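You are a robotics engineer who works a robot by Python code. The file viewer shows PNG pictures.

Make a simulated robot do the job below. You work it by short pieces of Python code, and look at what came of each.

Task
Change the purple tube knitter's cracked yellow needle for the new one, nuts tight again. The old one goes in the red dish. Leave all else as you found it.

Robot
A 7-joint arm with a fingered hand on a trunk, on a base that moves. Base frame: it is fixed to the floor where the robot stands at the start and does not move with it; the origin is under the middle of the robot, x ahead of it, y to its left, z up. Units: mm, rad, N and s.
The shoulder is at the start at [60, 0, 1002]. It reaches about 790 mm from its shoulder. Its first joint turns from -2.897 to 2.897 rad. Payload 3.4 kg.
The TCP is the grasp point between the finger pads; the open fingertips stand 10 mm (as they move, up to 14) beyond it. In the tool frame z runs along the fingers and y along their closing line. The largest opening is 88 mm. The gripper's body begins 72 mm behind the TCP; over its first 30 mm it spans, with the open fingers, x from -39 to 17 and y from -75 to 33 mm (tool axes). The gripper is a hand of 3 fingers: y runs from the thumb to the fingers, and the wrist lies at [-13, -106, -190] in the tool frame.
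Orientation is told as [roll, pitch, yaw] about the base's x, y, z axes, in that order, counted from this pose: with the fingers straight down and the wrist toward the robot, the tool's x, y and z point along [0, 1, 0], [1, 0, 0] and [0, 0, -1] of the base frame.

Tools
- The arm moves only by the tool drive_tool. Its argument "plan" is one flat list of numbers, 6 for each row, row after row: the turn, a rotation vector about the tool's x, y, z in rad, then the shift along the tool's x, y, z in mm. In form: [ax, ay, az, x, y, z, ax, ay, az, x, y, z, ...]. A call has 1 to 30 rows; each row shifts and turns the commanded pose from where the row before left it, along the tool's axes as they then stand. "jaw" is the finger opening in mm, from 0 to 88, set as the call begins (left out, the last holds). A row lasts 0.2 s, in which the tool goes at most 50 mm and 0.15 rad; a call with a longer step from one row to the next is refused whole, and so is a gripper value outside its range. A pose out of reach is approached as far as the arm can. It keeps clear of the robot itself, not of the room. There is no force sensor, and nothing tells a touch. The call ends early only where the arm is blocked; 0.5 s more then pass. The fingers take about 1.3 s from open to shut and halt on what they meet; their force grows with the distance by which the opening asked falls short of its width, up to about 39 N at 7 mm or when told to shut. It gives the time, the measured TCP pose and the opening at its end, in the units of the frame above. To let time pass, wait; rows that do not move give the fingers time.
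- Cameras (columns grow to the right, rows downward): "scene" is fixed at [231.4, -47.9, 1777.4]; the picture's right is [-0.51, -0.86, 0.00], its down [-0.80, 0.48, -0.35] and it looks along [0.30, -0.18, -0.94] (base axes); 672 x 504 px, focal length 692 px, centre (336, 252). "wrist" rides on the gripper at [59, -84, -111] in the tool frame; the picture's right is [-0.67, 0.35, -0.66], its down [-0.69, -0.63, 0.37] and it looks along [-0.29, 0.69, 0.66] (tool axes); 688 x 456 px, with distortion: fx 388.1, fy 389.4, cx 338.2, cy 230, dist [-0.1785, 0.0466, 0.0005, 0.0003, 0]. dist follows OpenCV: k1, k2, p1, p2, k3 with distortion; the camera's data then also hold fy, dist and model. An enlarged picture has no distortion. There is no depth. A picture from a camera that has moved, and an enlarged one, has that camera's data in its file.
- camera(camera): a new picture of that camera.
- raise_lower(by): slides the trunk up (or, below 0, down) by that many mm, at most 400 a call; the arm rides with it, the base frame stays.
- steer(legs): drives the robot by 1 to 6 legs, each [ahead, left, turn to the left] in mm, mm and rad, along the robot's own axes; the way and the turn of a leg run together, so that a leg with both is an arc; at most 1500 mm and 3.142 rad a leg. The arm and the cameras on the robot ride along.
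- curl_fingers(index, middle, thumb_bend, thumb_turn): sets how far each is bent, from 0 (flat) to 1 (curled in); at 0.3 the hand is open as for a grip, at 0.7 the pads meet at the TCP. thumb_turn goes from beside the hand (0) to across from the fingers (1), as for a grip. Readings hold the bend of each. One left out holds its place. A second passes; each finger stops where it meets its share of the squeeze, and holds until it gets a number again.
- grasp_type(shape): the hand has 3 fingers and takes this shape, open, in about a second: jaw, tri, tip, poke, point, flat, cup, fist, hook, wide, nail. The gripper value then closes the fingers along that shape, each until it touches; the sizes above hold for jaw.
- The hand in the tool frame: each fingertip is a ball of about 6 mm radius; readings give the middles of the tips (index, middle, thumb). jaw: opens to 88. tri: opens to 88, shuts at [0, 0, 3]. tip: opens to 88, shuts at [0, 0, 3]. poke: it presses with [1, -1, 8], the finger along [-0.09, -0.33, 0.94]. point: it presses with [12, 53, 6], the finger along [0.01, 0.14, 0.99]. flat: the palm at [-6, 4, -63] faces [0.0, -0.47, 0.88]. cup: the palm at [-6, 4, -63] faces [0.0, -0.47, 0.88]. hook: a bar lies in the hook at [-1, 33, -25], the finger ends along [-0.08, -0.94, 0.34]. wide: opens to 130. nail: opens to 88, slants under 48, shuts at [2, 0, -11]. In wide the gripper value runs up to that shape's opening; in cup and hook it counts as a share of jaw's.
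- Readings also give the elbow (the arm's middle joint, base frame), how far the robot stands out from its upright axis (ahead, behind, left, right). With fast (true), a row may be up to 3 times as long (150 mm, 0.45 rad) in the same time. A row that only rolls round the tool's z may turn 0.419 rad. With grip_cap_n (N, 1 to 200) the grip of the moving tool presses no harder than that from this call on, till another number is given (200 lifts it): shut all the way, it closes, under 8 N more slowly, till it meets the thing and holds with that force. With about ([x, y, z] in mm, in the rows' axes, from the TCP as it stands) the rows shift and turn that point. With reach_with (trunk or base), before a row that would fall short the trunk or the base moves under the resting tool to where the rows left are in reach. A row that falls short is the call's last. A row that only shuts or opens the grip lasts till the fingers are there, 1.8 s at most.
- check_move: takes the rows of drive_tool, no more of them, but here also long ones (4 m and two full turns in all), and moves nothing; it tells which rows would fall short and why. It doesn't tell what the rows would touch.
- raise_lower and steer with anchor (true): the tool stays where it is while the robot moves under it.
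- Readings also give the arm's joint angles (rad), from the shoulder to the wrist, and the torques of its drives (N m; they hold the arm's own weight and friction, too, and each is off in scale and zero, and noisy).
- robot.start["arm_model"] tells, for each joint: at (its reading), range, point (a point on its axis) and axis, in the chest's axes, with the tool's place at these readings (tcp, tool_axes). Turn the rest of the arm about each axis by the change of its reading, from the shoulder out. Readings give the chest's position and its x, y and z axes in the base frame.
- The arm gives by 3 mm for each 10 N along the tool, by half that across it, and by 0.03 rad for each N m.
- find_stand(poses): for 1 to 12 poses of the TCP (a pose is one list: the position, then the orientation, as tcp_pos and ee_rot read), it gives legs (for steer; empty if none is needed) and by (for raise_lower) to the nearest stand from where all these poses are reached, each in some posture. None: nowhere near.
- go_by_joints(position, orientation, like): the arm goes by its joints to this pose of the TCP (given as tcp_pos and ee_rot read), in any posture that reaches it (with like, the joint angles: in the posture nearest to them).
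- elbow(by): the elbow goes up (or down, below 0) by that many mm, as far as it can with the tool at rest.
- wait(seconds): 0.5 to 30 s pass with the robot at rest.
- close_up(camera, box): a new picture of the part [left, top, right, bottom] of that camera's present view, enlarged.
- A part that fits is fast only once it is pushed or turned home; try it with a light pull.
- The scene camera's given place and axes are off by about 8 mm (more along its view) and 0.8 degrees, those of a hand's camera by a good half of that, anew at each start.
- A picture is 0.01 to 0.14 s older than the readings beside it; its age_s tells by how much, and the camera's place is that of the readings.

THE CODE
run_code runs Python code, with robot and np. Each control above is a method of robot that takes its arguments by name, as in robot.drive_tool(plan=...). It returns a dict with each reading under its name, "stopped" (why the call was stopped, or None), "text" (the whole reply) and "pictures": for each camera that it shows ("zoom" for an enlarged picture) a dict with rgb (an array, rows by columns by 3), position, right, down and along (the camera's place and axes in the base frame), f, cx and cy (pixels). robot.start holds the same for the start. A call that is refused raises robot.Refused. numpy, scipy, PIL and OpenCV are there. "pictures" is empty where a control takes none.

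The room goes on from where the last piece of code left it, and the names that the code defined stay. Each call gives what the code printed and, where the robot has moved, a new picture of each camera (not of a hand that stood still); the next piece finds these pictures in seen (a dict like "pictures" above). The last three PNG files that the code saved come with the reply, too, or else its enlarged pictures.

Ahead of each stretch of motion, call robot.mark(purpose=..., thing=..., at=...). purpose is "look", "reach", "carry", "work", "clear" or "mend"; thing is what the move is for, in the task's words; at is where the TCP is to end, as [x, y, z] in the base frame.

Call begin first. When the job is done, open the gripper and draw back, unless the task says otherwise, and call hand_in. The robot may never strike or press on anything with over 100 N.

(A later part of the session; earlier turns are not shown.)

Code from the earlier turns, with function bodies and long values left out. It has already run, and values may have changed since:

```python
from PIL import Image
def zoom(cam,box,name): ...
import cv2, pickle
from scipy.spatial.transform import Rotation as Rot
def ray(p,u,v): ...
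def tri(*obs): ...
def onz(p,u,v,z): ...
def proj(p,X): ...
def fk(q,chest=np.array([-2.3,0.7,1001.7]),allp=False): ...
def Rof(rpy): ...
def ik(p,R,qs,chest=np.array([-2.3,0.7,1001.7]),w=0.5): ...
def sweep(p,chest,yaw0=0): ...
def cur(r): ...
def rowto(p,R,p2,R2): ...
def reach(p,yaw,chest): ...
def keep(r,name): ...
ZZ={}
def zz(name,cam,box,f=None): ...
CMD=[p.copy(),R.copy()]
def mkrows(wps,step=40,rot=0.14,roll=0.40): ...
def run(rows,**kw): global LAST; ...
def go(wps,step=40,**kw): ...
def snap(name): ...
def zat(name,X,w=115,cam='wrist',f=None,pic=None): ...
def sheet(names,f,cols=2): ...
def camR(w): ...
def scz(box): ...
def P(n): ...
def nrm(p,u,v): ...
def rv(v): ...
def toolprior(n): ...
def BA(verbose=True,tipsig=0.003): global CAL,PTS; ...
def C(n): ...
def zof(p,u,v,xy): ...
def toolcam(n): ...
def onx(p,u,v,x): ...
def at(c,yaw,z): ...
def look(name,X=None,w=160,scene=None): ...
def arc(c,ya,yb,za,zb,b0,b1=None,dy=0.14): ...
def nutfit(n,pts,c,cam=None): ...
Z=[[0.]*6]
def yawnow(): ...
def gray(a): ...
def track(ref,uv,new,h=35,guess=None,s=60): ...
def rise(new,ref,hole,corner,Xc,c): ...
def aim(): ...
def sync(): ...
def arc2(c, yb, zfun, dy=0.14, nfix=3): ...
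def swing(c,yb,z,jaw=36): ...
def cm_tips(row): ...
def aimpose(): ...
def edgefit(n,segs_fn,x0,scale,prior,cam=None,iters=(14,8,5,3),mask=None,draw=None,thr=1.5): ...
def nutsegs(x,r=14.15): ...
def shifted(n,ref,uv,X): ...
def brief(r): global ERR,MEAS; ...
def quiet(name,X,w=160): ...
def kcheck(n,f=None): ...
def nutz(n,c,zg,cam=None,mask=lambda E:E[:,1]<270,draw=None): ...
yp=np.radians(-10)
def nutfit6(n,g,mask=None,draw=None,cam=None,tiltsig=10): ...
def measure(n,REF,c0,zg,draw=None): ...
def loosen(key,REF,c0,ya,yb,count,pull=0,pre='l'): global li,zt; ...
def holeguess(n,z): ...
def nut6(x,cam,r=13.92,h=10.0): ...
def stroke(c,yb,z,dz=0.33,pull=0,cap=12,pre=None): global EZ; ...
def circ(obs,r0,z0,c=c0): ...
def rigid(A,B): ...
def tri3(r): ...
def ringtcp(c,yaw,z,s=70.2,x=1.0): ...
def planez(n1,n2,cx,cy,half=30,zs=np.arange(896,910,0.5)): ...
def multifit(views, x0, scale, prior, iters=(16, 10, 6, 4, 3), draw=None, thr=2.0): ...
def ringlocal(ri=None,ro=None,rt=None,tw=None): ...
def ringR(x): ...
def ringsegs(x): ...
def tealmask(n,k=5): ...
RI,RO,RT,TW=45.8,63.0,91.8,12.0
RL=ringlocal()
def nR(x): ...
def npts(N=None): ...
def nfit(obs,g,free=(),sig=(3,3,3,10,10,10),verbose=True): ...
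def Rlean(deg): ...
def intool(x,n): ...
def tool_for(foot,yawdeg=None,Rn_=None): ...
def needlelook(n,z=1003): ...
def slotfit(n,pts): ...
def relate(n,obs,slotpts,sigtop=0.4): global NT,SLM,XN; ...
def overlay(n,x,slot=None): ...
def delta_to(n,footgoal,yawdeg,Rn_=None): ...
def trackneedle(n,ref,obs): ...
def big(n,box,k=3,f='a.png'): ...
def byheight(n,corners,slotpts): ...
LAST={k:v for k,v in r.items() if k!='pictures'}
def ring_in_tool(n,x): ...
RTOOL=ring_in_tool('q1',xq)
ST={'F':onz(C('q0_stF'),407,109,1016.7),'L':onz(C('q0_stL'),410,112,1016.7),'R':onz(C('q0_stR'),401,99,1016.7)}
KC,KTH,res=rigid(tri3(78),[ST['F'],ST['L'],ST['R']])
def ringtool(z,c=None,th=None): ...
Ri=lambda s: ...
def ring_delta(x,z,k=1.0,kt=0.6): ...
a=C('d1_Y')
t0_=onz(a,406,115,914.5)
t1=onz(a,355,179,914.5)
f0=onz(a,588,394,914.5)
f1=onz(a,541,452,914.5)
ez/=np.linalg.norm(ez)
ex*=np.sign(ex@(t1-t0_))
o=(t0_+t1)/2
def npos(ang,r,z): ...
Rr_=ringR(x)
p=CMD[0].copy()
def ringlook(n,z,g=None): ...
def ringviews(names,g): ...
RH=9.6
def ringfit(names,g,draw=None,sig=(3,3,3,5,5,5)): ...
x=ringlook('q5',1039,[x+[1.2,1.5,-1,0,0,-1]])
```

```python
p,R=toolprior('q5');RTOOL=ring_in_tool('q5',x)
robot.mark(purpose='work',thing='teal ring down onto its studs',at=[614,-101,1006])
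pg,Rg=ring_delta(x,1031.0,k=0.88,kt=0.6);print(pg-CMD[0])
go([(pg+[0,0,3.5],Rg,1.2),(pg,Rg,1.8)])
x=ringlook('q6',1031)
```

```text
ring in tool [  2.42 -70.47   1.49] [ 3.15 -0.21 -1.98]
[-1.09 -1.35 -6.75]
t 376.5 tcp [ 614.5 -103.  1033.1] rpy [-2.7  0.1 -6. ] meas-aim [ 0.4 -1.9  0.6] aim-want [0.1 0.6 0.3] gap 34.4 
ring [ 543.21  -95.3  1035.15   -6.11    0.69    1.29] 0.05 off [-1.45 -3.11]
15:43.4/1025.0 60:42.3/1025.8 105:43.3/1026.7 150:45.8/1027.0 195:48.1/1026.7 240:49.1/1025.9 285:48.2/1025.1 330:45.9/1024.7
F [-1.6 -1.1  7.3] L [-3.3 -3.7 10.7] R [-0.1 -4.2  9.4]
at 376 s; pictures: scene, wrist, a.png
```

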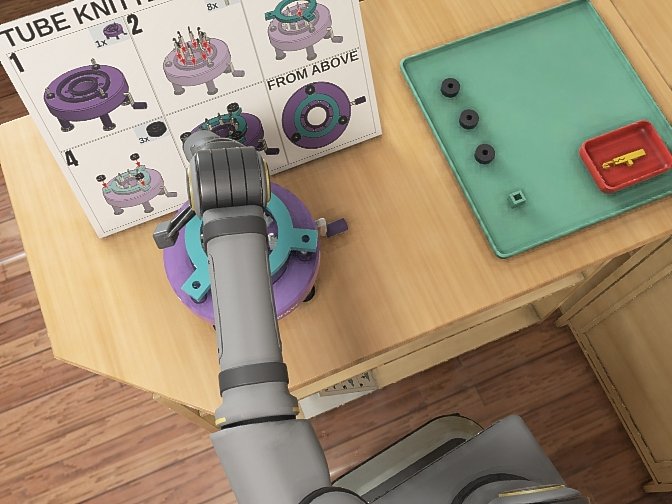

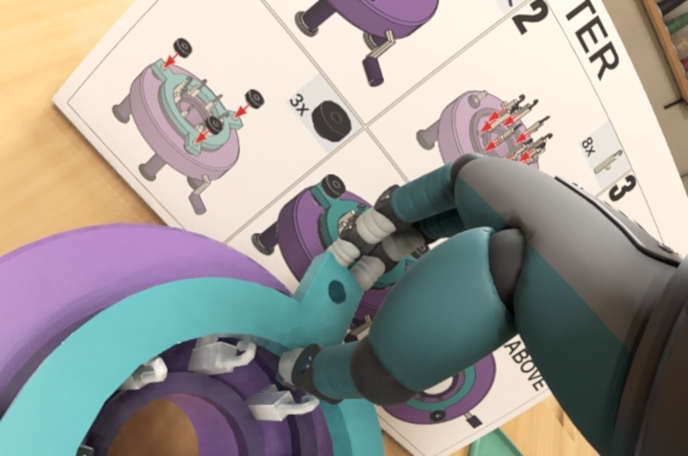

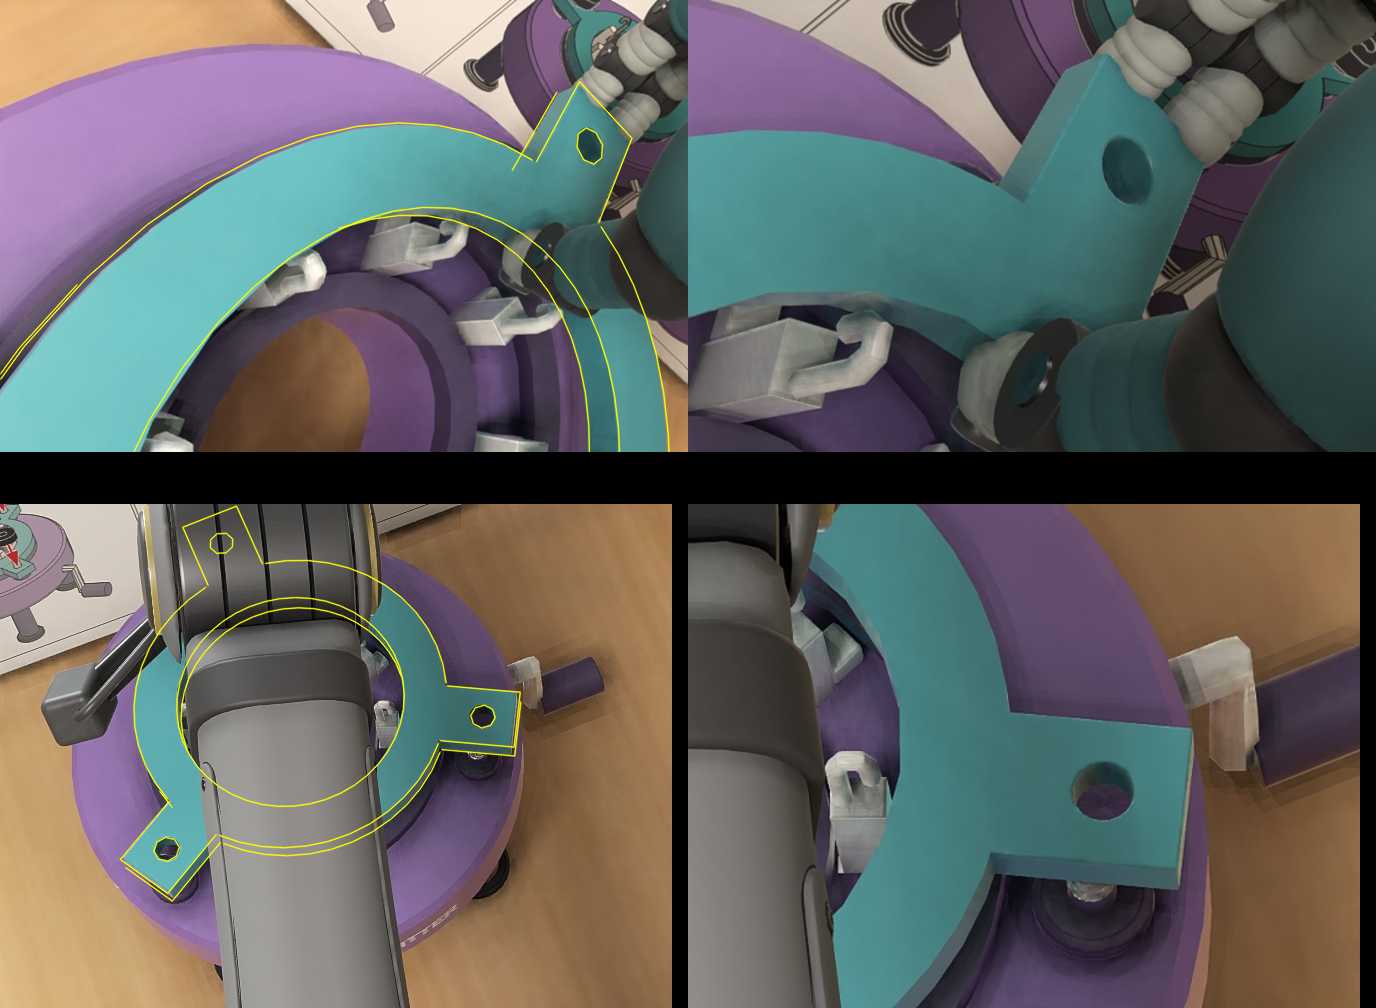

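```python
nm=['q6_all','q6_c','q6_sk','q6_sL','q6_sR']
for g in ([544.3,-95.3,1032,-6.3,0,0],[544,-95.3,1033.5,-6.3,0.5,0.5]):
    D=[];xx,e=ringfit(nm,g,D);print(xx,e)
def tealmask(n,k=5):
    a=ZZ[n][0]['rgb'].astype(int);m=((a[...,1]>a[...,0]+22)&(a[...,2]>a[...,0]+22)).astype(np.uint8);m=cv2.dilate(m,np.ones((3,3),np.uint8))
    return lambda E:m[np.clip(np.round(E[:,1]).astype(int),0,m.shape[0]-1),np.clip(np.round(E[:,0]).astype(int),0,m.shape[1]-1)]>0
D=[];xx,e=ringfit(nm,[544.3,-95.3,1032,-6.3,0,0],D);print(xx,e);ring_in_tool('q6',xx)
sheet([D[0],D[1],D[3],D[4]],'a.png')
```

```text
[ 543.25  -95.34 1035.03   -6.1     0.63    1.25] 0.05
[ 543.25  -95.35 1035.05   -6.12    0.65    1.26] 0.05
[ 543.16  -95.29 1035.28   -6.03    0.79    1.3 ] 0.05
ring in tool [  0.17 -71.8   -2.12] [3.39 1.31 0.  ]
at 376 s; pictures: a.png
```

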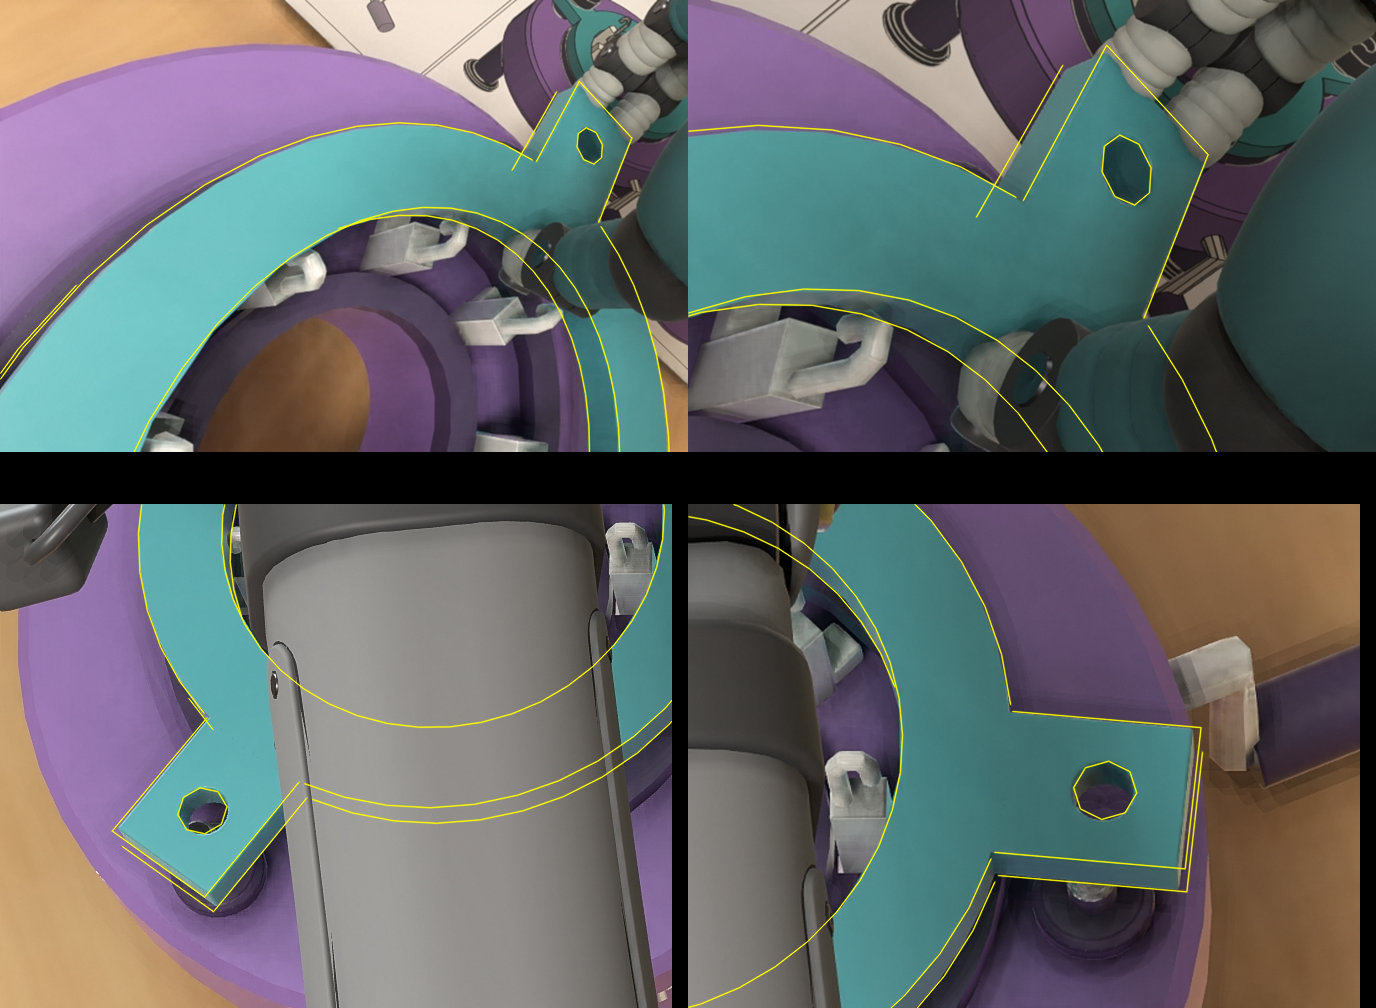

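```python
def dimsviews(names,x):
    return [(n,C(n),(lambda y:ringlocal(*y[3:7])@rv([0,0,y[2]/57.3]).T+[y[0],y[1],909.3]),tealmask(n)) for n in names]
y_,e=multifit(dimsviews(['q0_all','q0_c'],None),[471.3,-288.5,-7.3,RI,RO,RT,TW],[1]*7,lambda y:[],iters=(5,3,2));print(y_,e)
RI,RO,RT,TW=45.8,62.8,91.1,11.9;RL=ringlocal()
dR=rv([0,0,np.radians(-0.9)]);c=np.array(xx[:3]);pg=c+[0.9,1.9,-3]+dR@(CMD[0]-c);print(pg-CMD[0])
go([(pg,dR@CMD[1],1.0)])
x=ringlook('q7',1030,[[544.3,-92.5,1031,-7,0.6,0.8]]);RTOOL=ring_in_tool('q7',x)
```

```text
[      471.23      -288.58        -7.22        45.88        63.1  -12898608.99        11.99] 0.01
[ 0.8   0.79 -3.  ]
t 377.5 tcp [ 614.8 -100.5 1029.4] rpy [-2.7  0.1 -6.5] meas-aim [-0.2 -0.4 -0.3] aim-want [0.1 0.2 0.1] gap 34.4 
ring [ 544.13  -92.82 1030.76   -6.5     0.77    1.32] 0.04 off [-0.53 -0.63]
15:44.8/1020.6 60:44.9/1021.5 105:45.4/1022.3 150:46.1/1022.7 195:46.5/1022.3 240:46.5/1021.5 285:46.0/1020.6 330:45.3/1020.2
F [-0.8  0.9  2.9] L [-1.9 -1.   6.4] R [ 0.4 -1.4  5. ] 
ring in tool [ -0.49 -71.12  -1.31] [3.3  1.33 0.12]
at 378 s; pictures: scene, wrist, a.png
```

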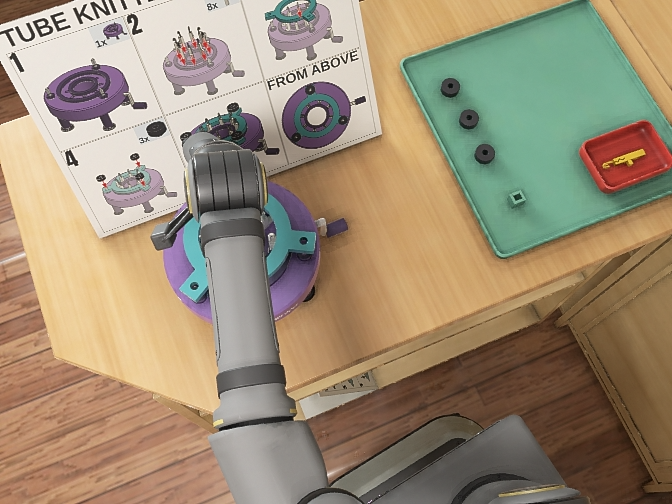

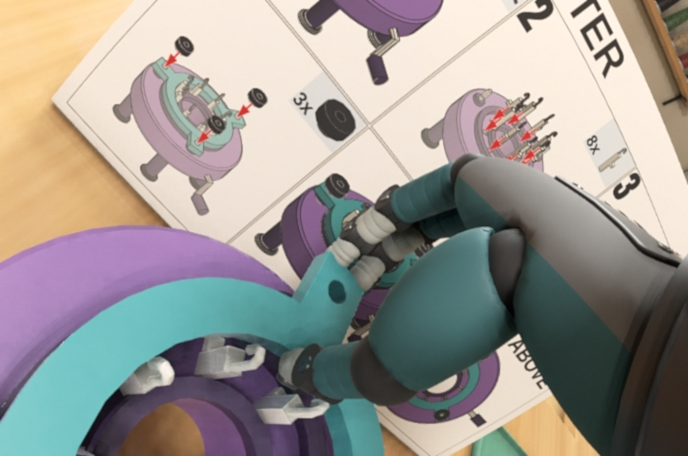

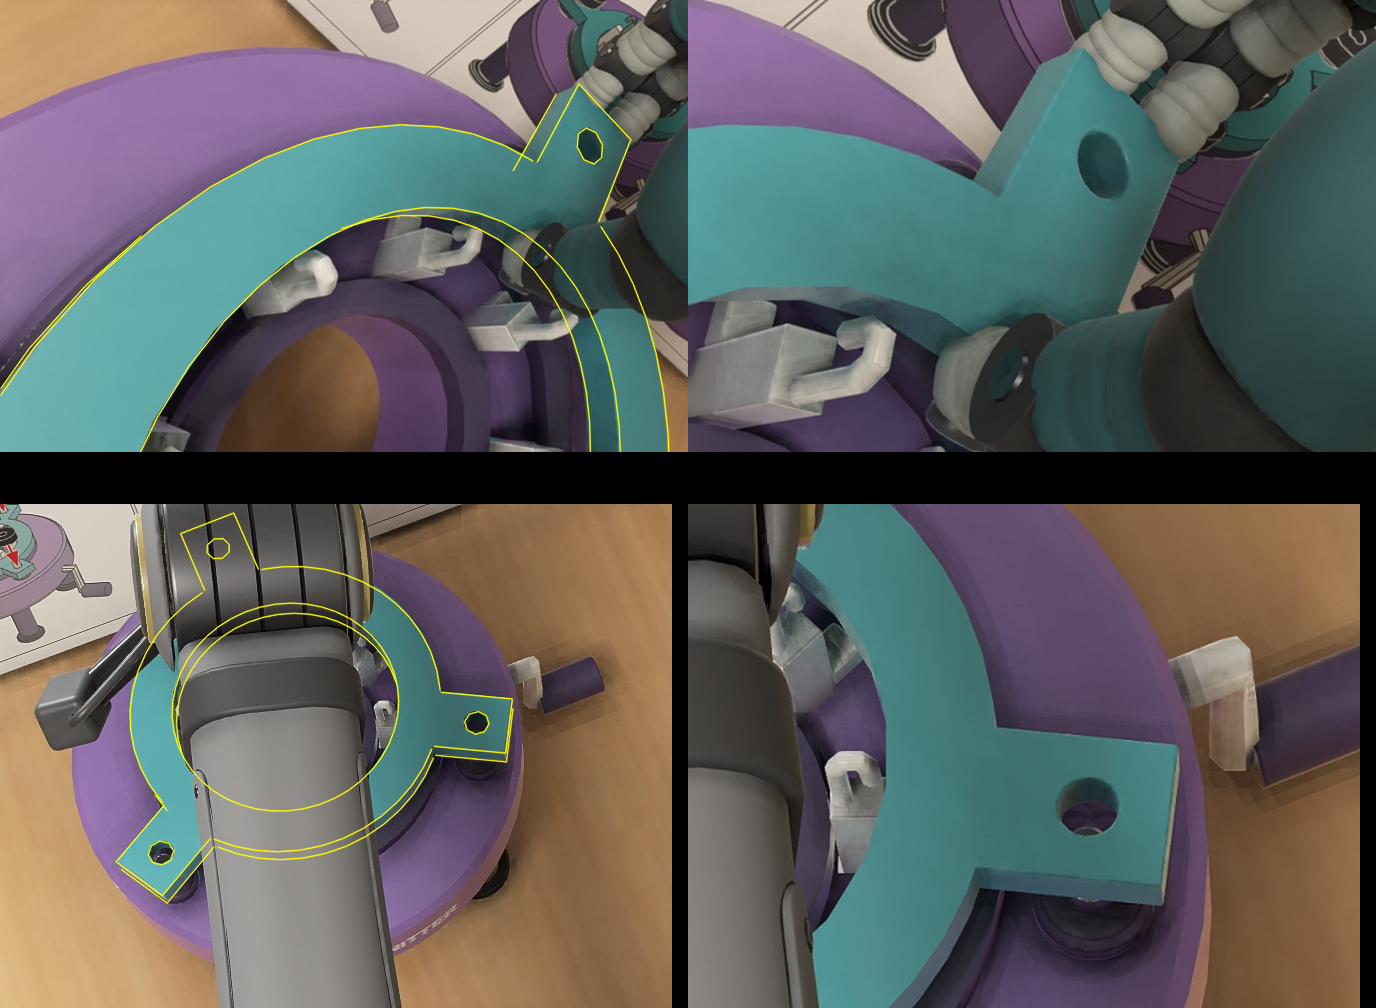

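```python
dR=rv(np.radians([-0.5,-0.7,-0.9]));c=np.array(x[:3]);pg=c+[0.6,0.5,0]+dR@(CMD[0]-c);print(pg-CMD[0])
go([(pg+[0,0,-1.5],dR@CMD[1],0.8),(pg+[0,0,-9],dR@CMD[1],1.5)]);print(LAST['joint torques'])
x=ringlook('q8',1022,[[544.6,-92.2,1021,-7.4,0.2,0.4]]);RTOOL=ring_in_tool('q8',x)
```

```text
[ 0.49 -0.62  0.93]
t 379.1 tcp [ 615.7 -100.4 1024. ] rpy [-3.4 -0.3 -7.6] meas-aim [0.1 0.4 2.5] aim-want [ 0.  -0.1 -0. ] gap 34.3 
[1.01, 11.48, -4.88, -3.32, 0.19, -0.72, -0.02]
ring [ 545.07  -92.01 1023.98   -7.28   -0.34    0.59] 0.05 off [0.41 0.18]
15:46.0/1014.2 60:46.0/1014.2 105:45.7/1014.5 150:45.5/1015.0 195:45.4/1015.2 240:45.4/1015.2 285:45.7/1014.8 330:45.9/1014.4
F [ 0.2  0.4 -2.8] L [ 0.1  0.1 -2.1] R [ 0.6 -0.1 -1.2] 
ring in tool [ -1.02 -71.13  -0.32] [2.99 0.83 0.33]
at 379 s; pictures: scene, wrist, a.png
```

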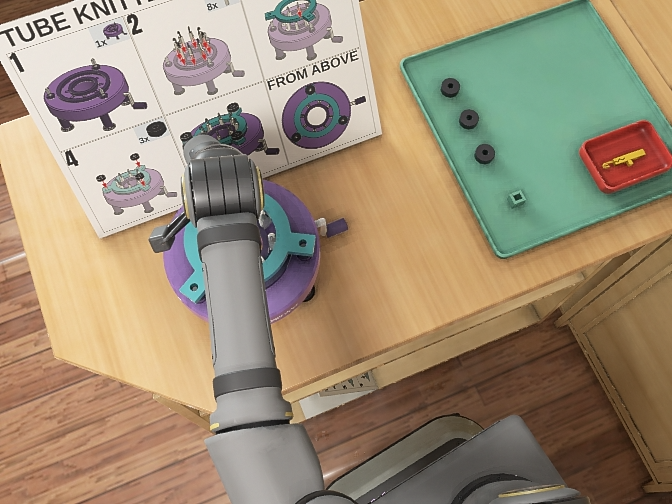

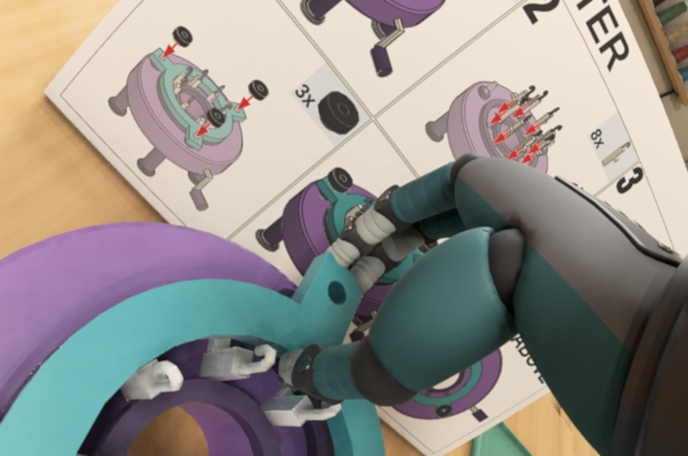

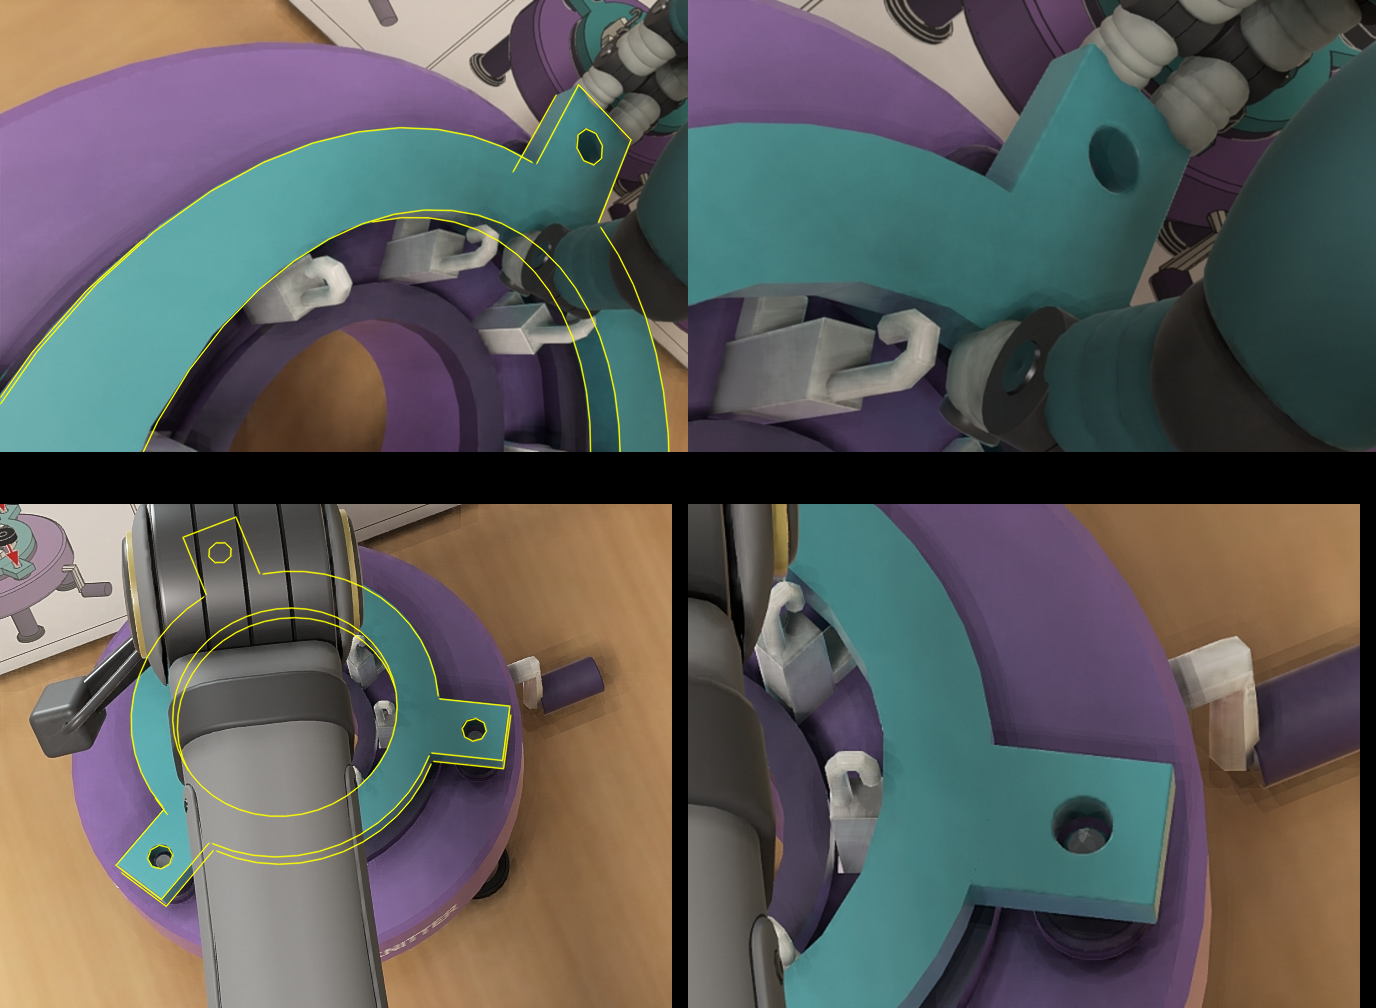

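```python
go([(CMD[0]+[-0.2,0,-8],CMD[1],2)])
x=ringlook('q9',1014)
if abs(x[4])<1.5 and abs(x[5])<1.8 and x[2]<1017.5:
    go([(CMD[0]+[0,0,1004.6-CMD[0][2]],CMD[1],2)]);print(LAST['joint torques'])
    x=ringlook('q10',1006)
```

```text
t 380.6 tcp [ 616.2 -101.6 1015.5] rpy [-3.3 -0.3 -7.7] meas-aim [ 0.6 -1.   2.1] aim-want [ 0.2  0.2 -0. ] gap 34.3 
ring [ 545.36  -92.79 1014.59   -7.38    0.37   -0.73] 0.03 off [ 0.7 -0.6]
15:46.3/1005.9 60:45.6/1005.8 105:45.0/1005.4 150:44.7/1004.9 195:45.1/1004.7 240:45.8/1004.7 285:46.4/1005.2 330:46.7/1005.7
F [  0.7  -0.4 -10.5] L [  0.8  -0.5 -11.3] R [  1.   -0.7 -12.4] 
t 381.9 tcp [ 615.7 -101.1 1006.3] rpy [-3.4 -0.3 -7.7] meas-aim [ 0.1 -0.9  1.9] aim-want [-0.1  0.4 -0.2] gap 34.3 
[-0.12, 11.63, -4.68, -2.81, 0.02, -0.13, 0.04]
ring [ 544.72  -92.42 1007.11   -7.34    0.39    0.56] 0.03 off [ 0.06 -0.23]
15:45.6/997.5 60:45.5/997.9 105:45.5/998.2 150:45.6/998.4 195:45.8/998.2 240:45.9/997.8 285:45.9/997.4 330:45.8/997.3
F [ -0.2   0.1 -19.7] L [ -0.1  -0.2 -18.1] R [  0.2  -0.4 -18.8]
at 382 s; pictures: scene, wrist, a.png
```

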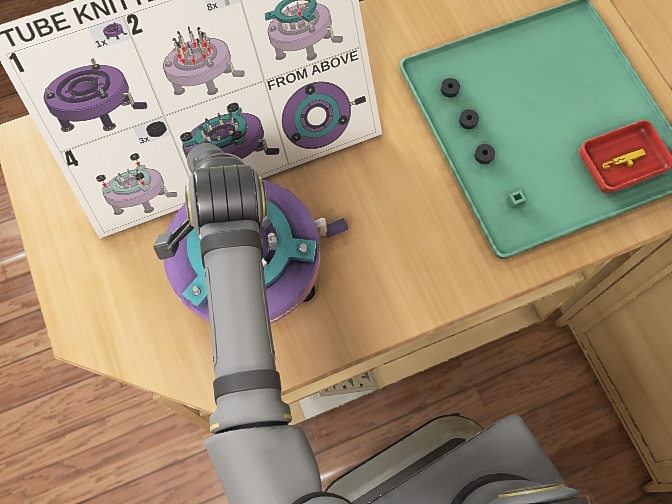

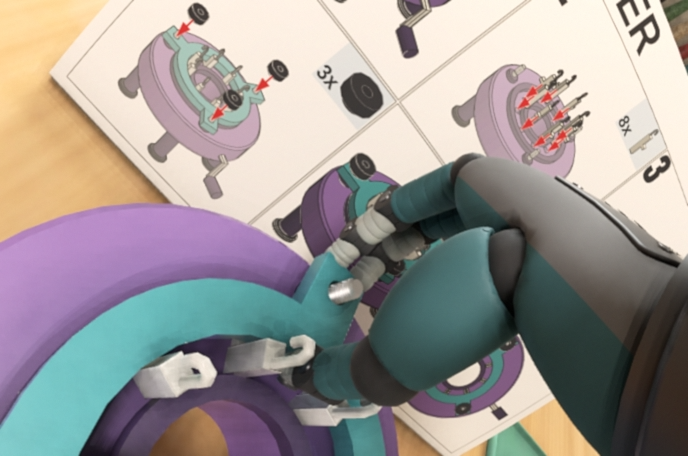

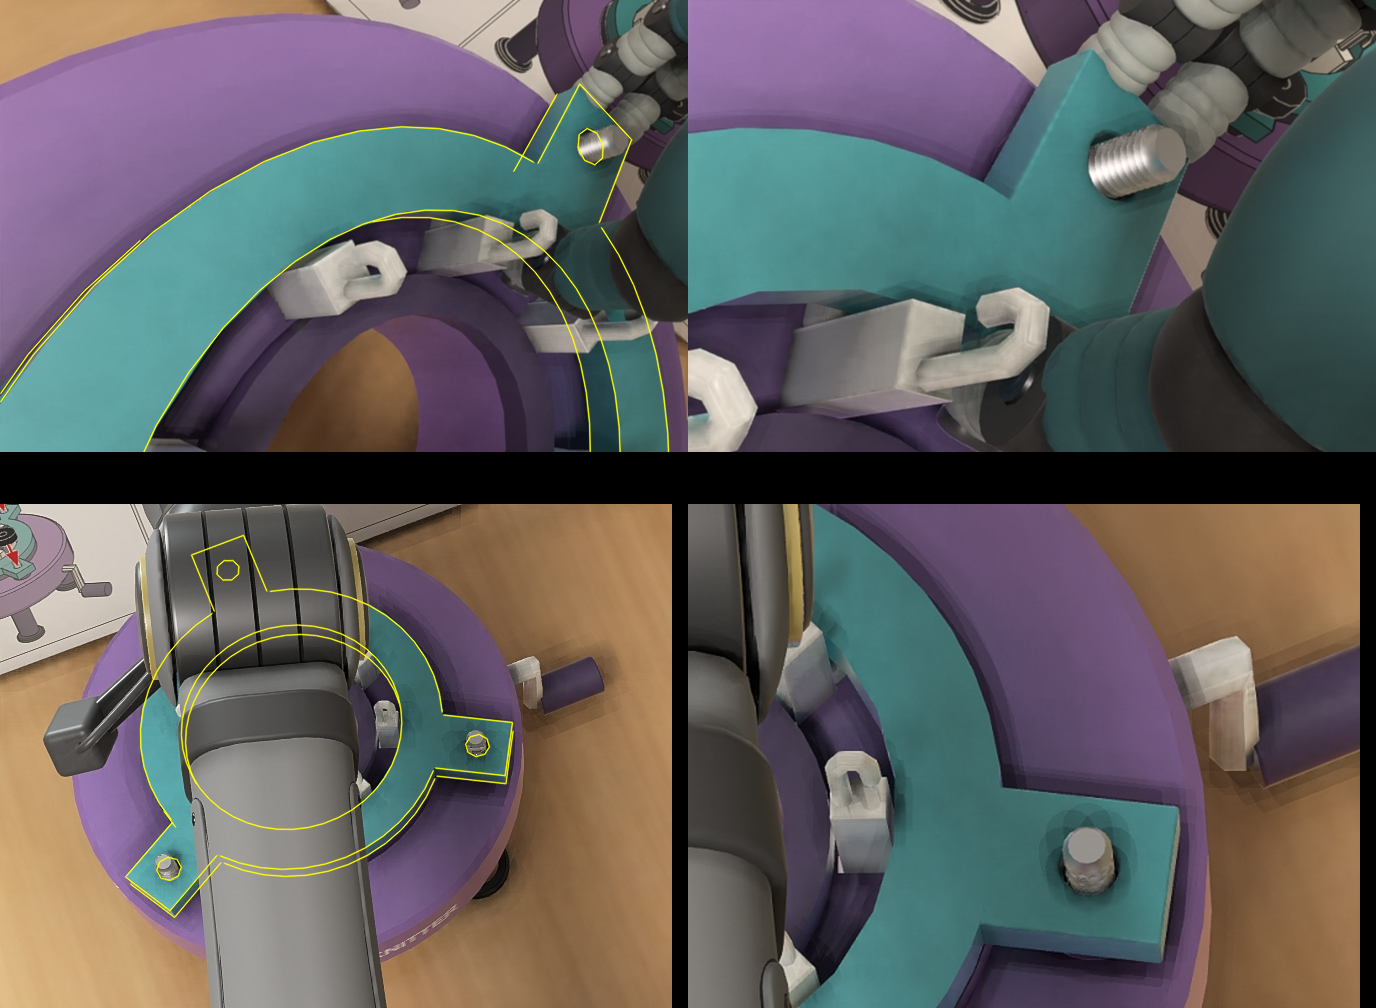

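```python
robot.mark(purpose='clear',thing='teal ring on the knitter',at=[613,-101,1055])
p=CMD[0].copy()+[-0.7,0.3,0];Rq=CMD[1].copy()
rows,_,_=mkrows([(p+[0,0,10],Rq,4),(p+[0,0,32],Rq,11),(p+[-4,-8,52],yp,22)]);run(Z+rows,jaw=51)
zz('s10_n','scene',[425,65,545,170])
k=C('s10_n');Image.fromarray(k['rgb']).save('a.png')
quiet('q11',np.r_[KC+60*np.array([1,-0.1]),1005],w=300);sheet(['s10_n','q11_c'],'a.png')
```

```text
t 384.8 tcp [ 609.5 -106.2 1058.5] rpy [-0.1 -0.2 -9.9] meas-aim [-1.1  2.   2.2] aim-want [-0.2 -0.2  0. ] gap 51.3
at 385 s; pictures: scene, wrist, a.png
```

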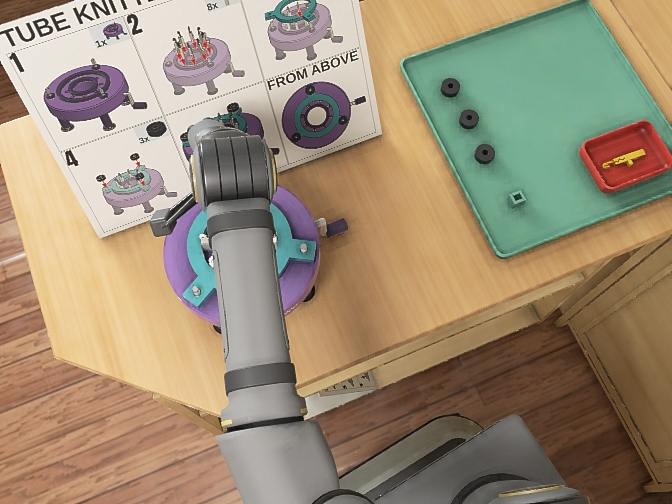

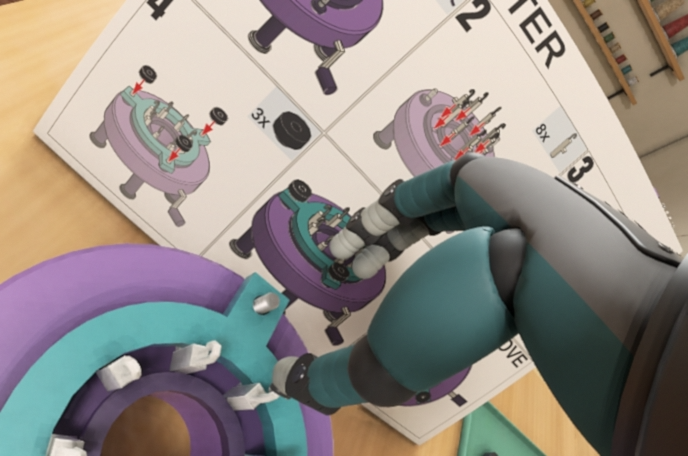

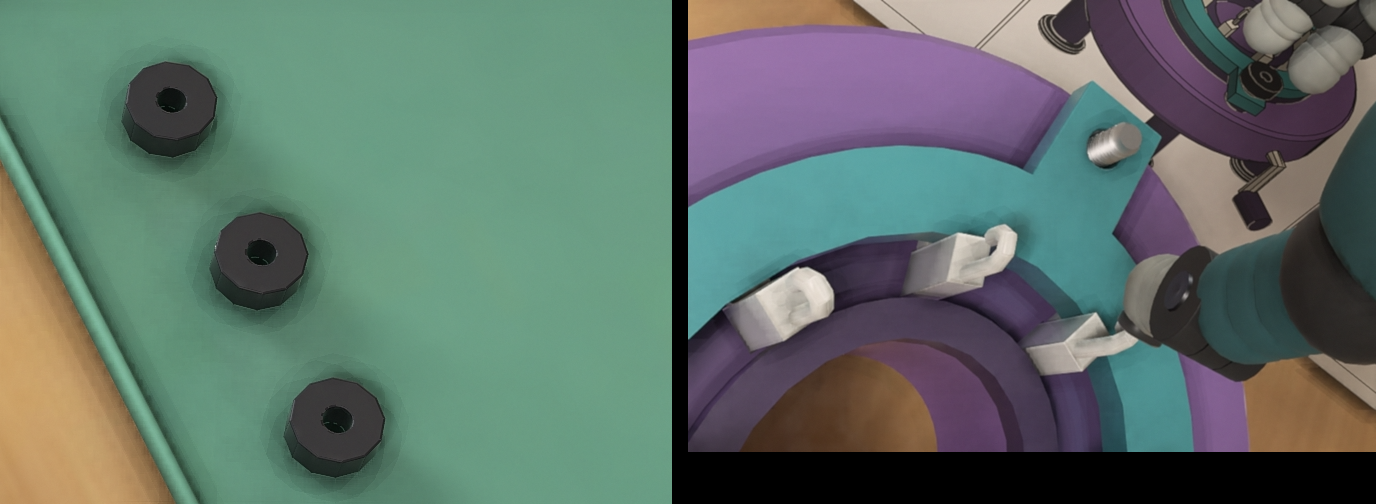

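```python
k=C('s10_n');TN={'R':onz(k,336,419,918.8),'L':onz(k,261,252,918.8),'F':onz(k,171,100,918.8)};print(TN)
robot.mark(purpose='reach',thing='right nut on the tray',at=[525,-460,916])
c=TN['R'][:2]
go([([570,-220,1058],yp,45),([535,-400,1020],yp,45),(at(c,yp,975)+[0,8,0],yp,40),(at(c,yp,945),yp,20),(at(c,yp,932),yp,7)],jaw=36)
quiet('m0',np.r_[c,915],w=160);D=[];x,e=nutfit6('m0_c',TN['R'],mask=lambda E:E[:,1]<275,draw=D,tiltsig=1);p,R=toolprior('m0');print(x,e,R.T@(x[:3]-p))
zz('m0_k','scene',[150,165,360,340]);D.append('m0_k');print(ringfit(['m0_k'],[544.7,-92.2,1005.2,-7.5,0,0],sig=(3,3,0.01,3,0.01,0.01)));sheet(D,'a.png')
```

```text
{'R': array([ 523.87, -457.37,  918.8 ]), 'L': array([ 581.32, -470.34,  918.8 ]), 'F': array([ 639.02, -476.94,  918.8 ])}
t 388.8 tcp [ 523.  -456.7  931.2] rpy [-0.  -0.1 -9.9] meas-aim [-1.3  0.  -1. ] aim-want [ 0.2 -0.5  0.2] gap 37.0 
[ 524.54 -458.68  917.11    0.84   -0.93   -0.73] 0.12 [-1.71  1.8  14.1 ]
(array([ 545.  ,  -92.23, 1005.2 ,   -7.48,   -0.  ,   -0.  ]), np.float64(0.01))
at 389 s; pictures: scene, wrist, a.png
```

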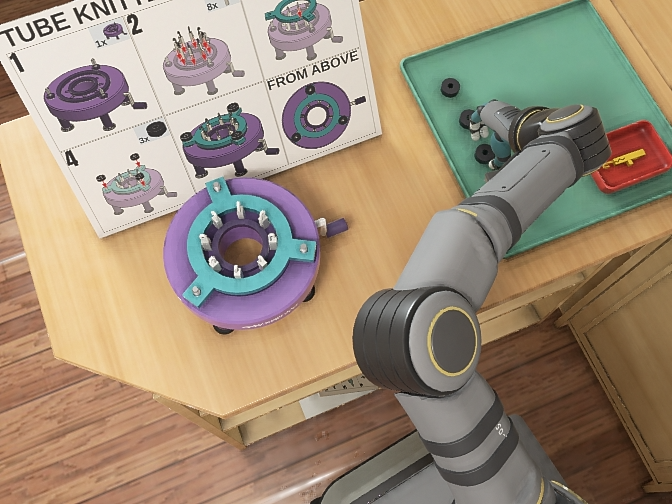

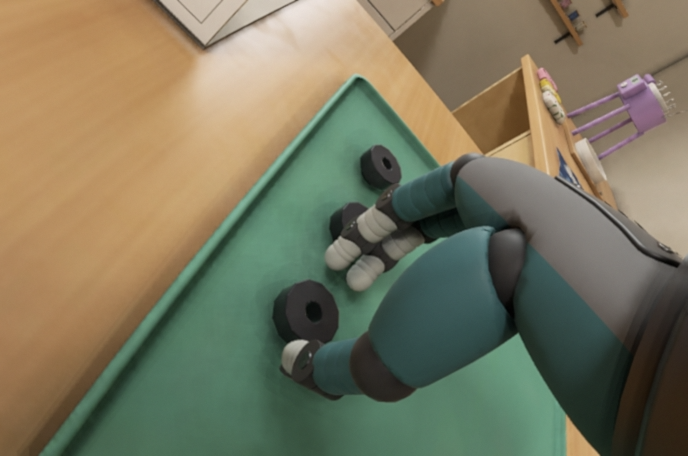

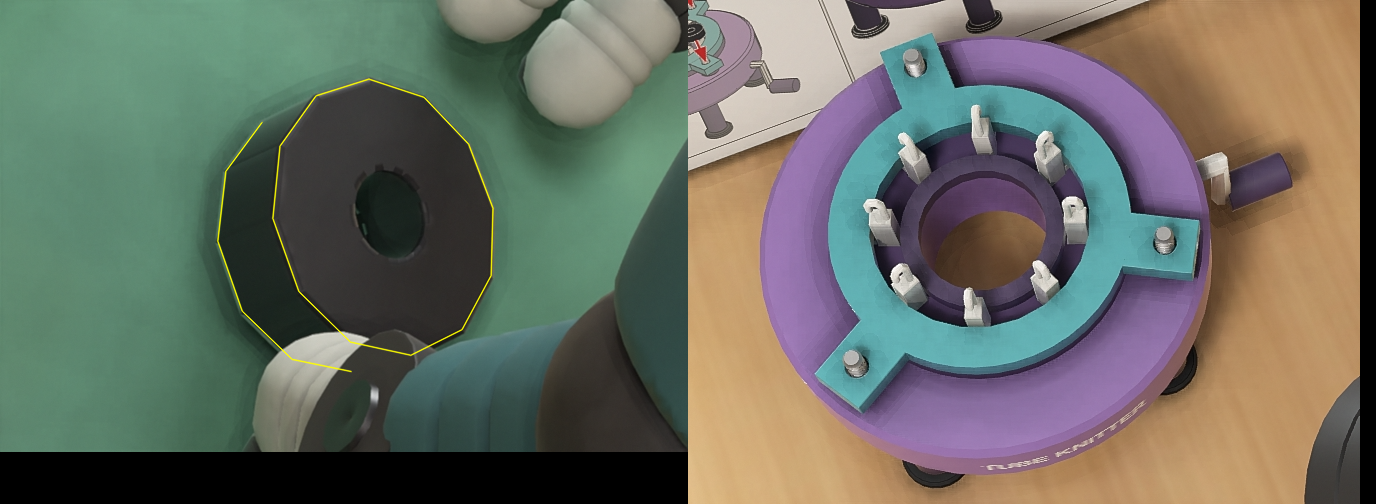

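```python
def picknut(c,n):
    go([(at(c,yp,921),yp,6),(at(c,yp,914.8),yp,3.2)])
    r=run(Z+Z,jaw=0,grip_cap_n=12);print(LAST['fingertips'])
picknut(np.array([524.3,-457.9]),'m')
robot.mark(purpose='carry',thing='right nut onto its stud',at=[497,-154,1022])
p=CMD[0].copy();yR1=np.radians(8);SR=ST['R'][:2]
go([(p+[0,0,10],yp,5),(p+[0,4,45],yp,20),([515,-380,1020],np.radians(-4),40),([500,-230,1060],np.radians(5),45),(at(SR,yR1,1054)+[0,-12,0],yR1,35),(at(SR,yR1,1044),yR1,12),(at(SR,yR1,1035),yR1,5)]);print(LAST['fingertips'],LAST['joint angles'])
def nutlook(n,key):
    d=snap(n);zat(n+'_c',CMD[0]+[0,0,-8],w=170,pic=d['w']);zat(n+'_s',ST[key]+[0,0,5],w=84,cam='scene')
    D=[];p,R=toolprior(n);x,e=nutfit6(n+'_c',p+R@[-1,1.2,-2.3],mask=lambda E:E[:,1]<250,draw=D);print('nut',x,e,'in tool',R.T@(x[:3]-p))
    sheet([D[0],n+'_s',n+'_c'],'a.png');return x
x=nutlook('m1','R')
```

```text
t 390.1 tcp [ 524.1 -457.5  916.1] rpy [-0.1 -0.2 -9.8] meas-aim [-0.5 -0.7  1.3] aim-want [ 0.  -0.1 -0. ] gap 37.0 
t 391.7 tcp [ 524.  -457.6  916. ] rpy [-0.1 -0.2 -9.8] meas-aim [ 0.  -1.1  1.6] aim-want [-0.6  0.3 -0.4] gap 22.4 
[[4.8, 17.5, 2.5], [-10.2, 16.0, 2.7], [0.2, -17.2, 2.8]]
t 396.2 tcp [ 496.5 -154.5 1035.8] rpy [ 0.1 -0.   8. ] meas-aim [-1.2 -1.   0.6] aim-want [ 0.7 -0.6  0.2] gap 20.5 
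[[5.1, 15.5, 3.6], [-8.9, 14.1, 3.2], [1.2, -15.8, 1.8]] [1.702, -1.042, 1.175, 2.1, 1.457, 1.227, -1.004]
nut [ 497.32 -153.39 1039.55   20.66   -0.46    1.62] 0.08 in tool [ 0.96  0.98 -3.79]
at 396 s; pictures: scene, wrist, a.png
```

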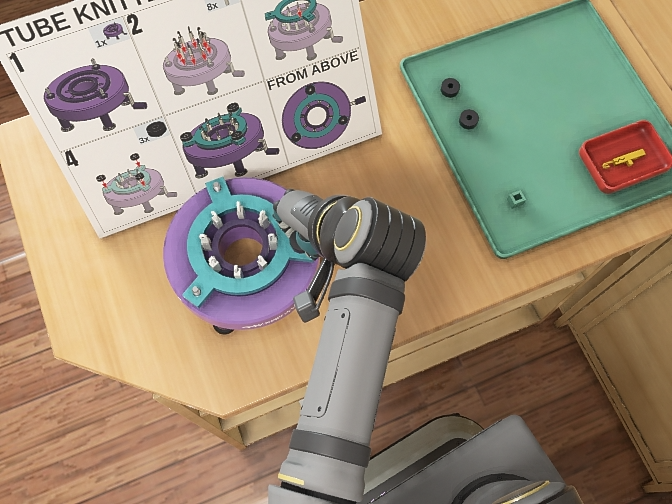

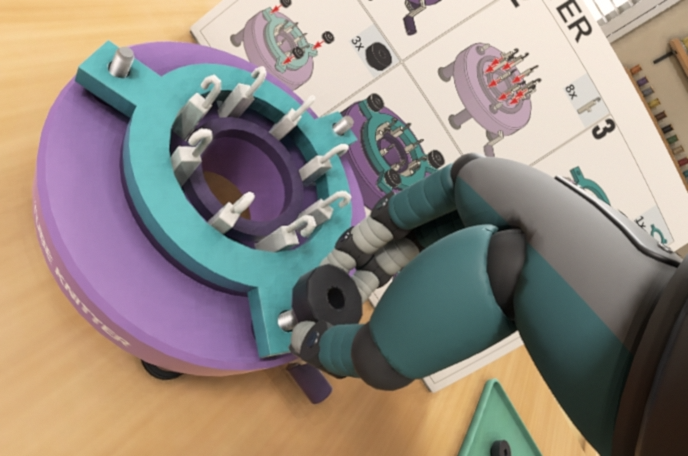

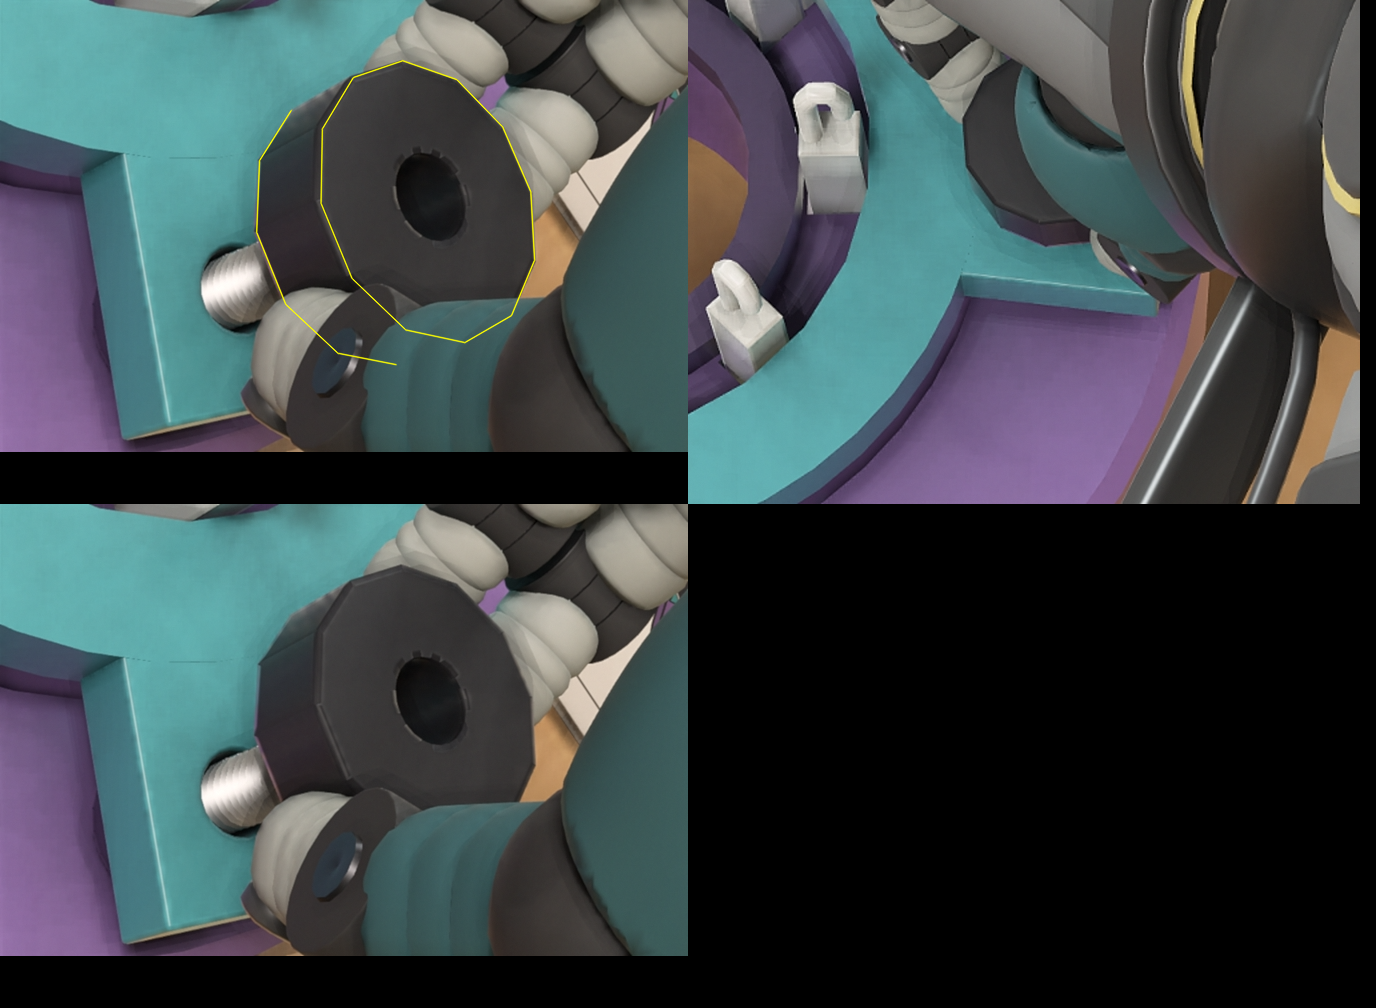

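```python
RING=np.array([545.0,-92.23,1005.2,-7.48,0,0])
def fixcam(n,draw=None):
    # shift the hand camera so that the seated ring appears where the scene camera has it
    xr_,e=ringfit([n],RING,draw,sig=(2,2,0.4,0.05,0.02,0.02));cam=C(n);cam['position']=cam['position']-(xr_[:3]-RING[:3]);print('  cam shift',RING[:3]-xr_[:3],e);return cam
def darkmask(n,extra=None):
    a=ZZ[n][0]['rgb'].astype(int);m=((a.max(2)<105)&(abs(a[...,0]-a[...,1])<22)).astype(np.uint8);m=cv2.dilate(m,np.ones((5,5),np.uint8))
    def f(E):
        ok=m[np.clip(np.round(E[:,1]).astype(int),0,m.shape[0]-1),np.clip(np.round(E[:,0]).astype(int),0,m.shape[1]-1)]>0
        return ok if extra is None else ok&extra(E)
    return f
def nutpts(x,cam):
    T,B=nut6(x,cam);return T[:-1],B[:-1]
def nutjoint(x0,camw,nw,ns,spts,draw=None):
    cs=C(ns);T,B=nut6(x0,camw);mid=(B[:-1]+B[1:])/2;nr=mid-B[:-1].mean(0);nr/=np.linalg.norm(nr,axis=1)[:,None]
    vd=camw['position']-mid;vd/=np.linalg.norm(vd,axis=1)[:,None];vis=(nr*vd).sum(1)>0.12
    def segs(x):
        T,B=nut6(x,camw);return np.r_[np.stack([T[:-1],T[1:]],1),np.stack([B[:-1],B[1:]],1)[vis]]
    def prior(y):
        T,B=nutpts(y,cs);r=list((y[:3]-x0[:3])/3)+list(y[4:]/10)
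        for kind,u,v in spts:
            d=proj(cs,T if kind=='t' else B)-[u,v];r+=list(d[np.argmin((d**2).sum(1))]/1.0)
        return np.array(r)
    x,e=multifit([(nw,camw,segs,lambda E:E[:,1]<265)],x0,[1,1,1,5,5,5],prior,iters=(10,6,4,3),draw=draw,thr=1.5);print('  scene res',prior(x)[5:].round(1));return x,e
D=[];cam=fixcam('m1_c',D);x0=x.copy();x0[:3]+=cam['position']-C('m1_c')['position']
xn,e=nutjoint(x0,cam,'m1_c','m1_s',[('t',275,125),('t',280,168),('t',312,207),('t',356,221),('b',358,247)],D);print(xn,e)
def hub(x): return x[:3]+rv([x[4]/57.3,x[5]/57.3,0])@[0,0,-14.5]
print('hub - stud top',hub(xn)-ST['R'],LAST['elbow'])
sheet(D,'a.png')
```

```text
cam shift [ 1.02  0.72 -0.07] 0.04
  scene res [-1.3 -2.4  0.   0.6 -1.5 -1.7  1.2  1.7  1.8  1.2]
[ 496.92 -152.28 1040.83   22.86    1.2     0.65] 0.47
hub - stud top [-0.34  2.01  9.64] [153.8, 13.6, 1192.5]
at 396 s; pictures: a.png
```

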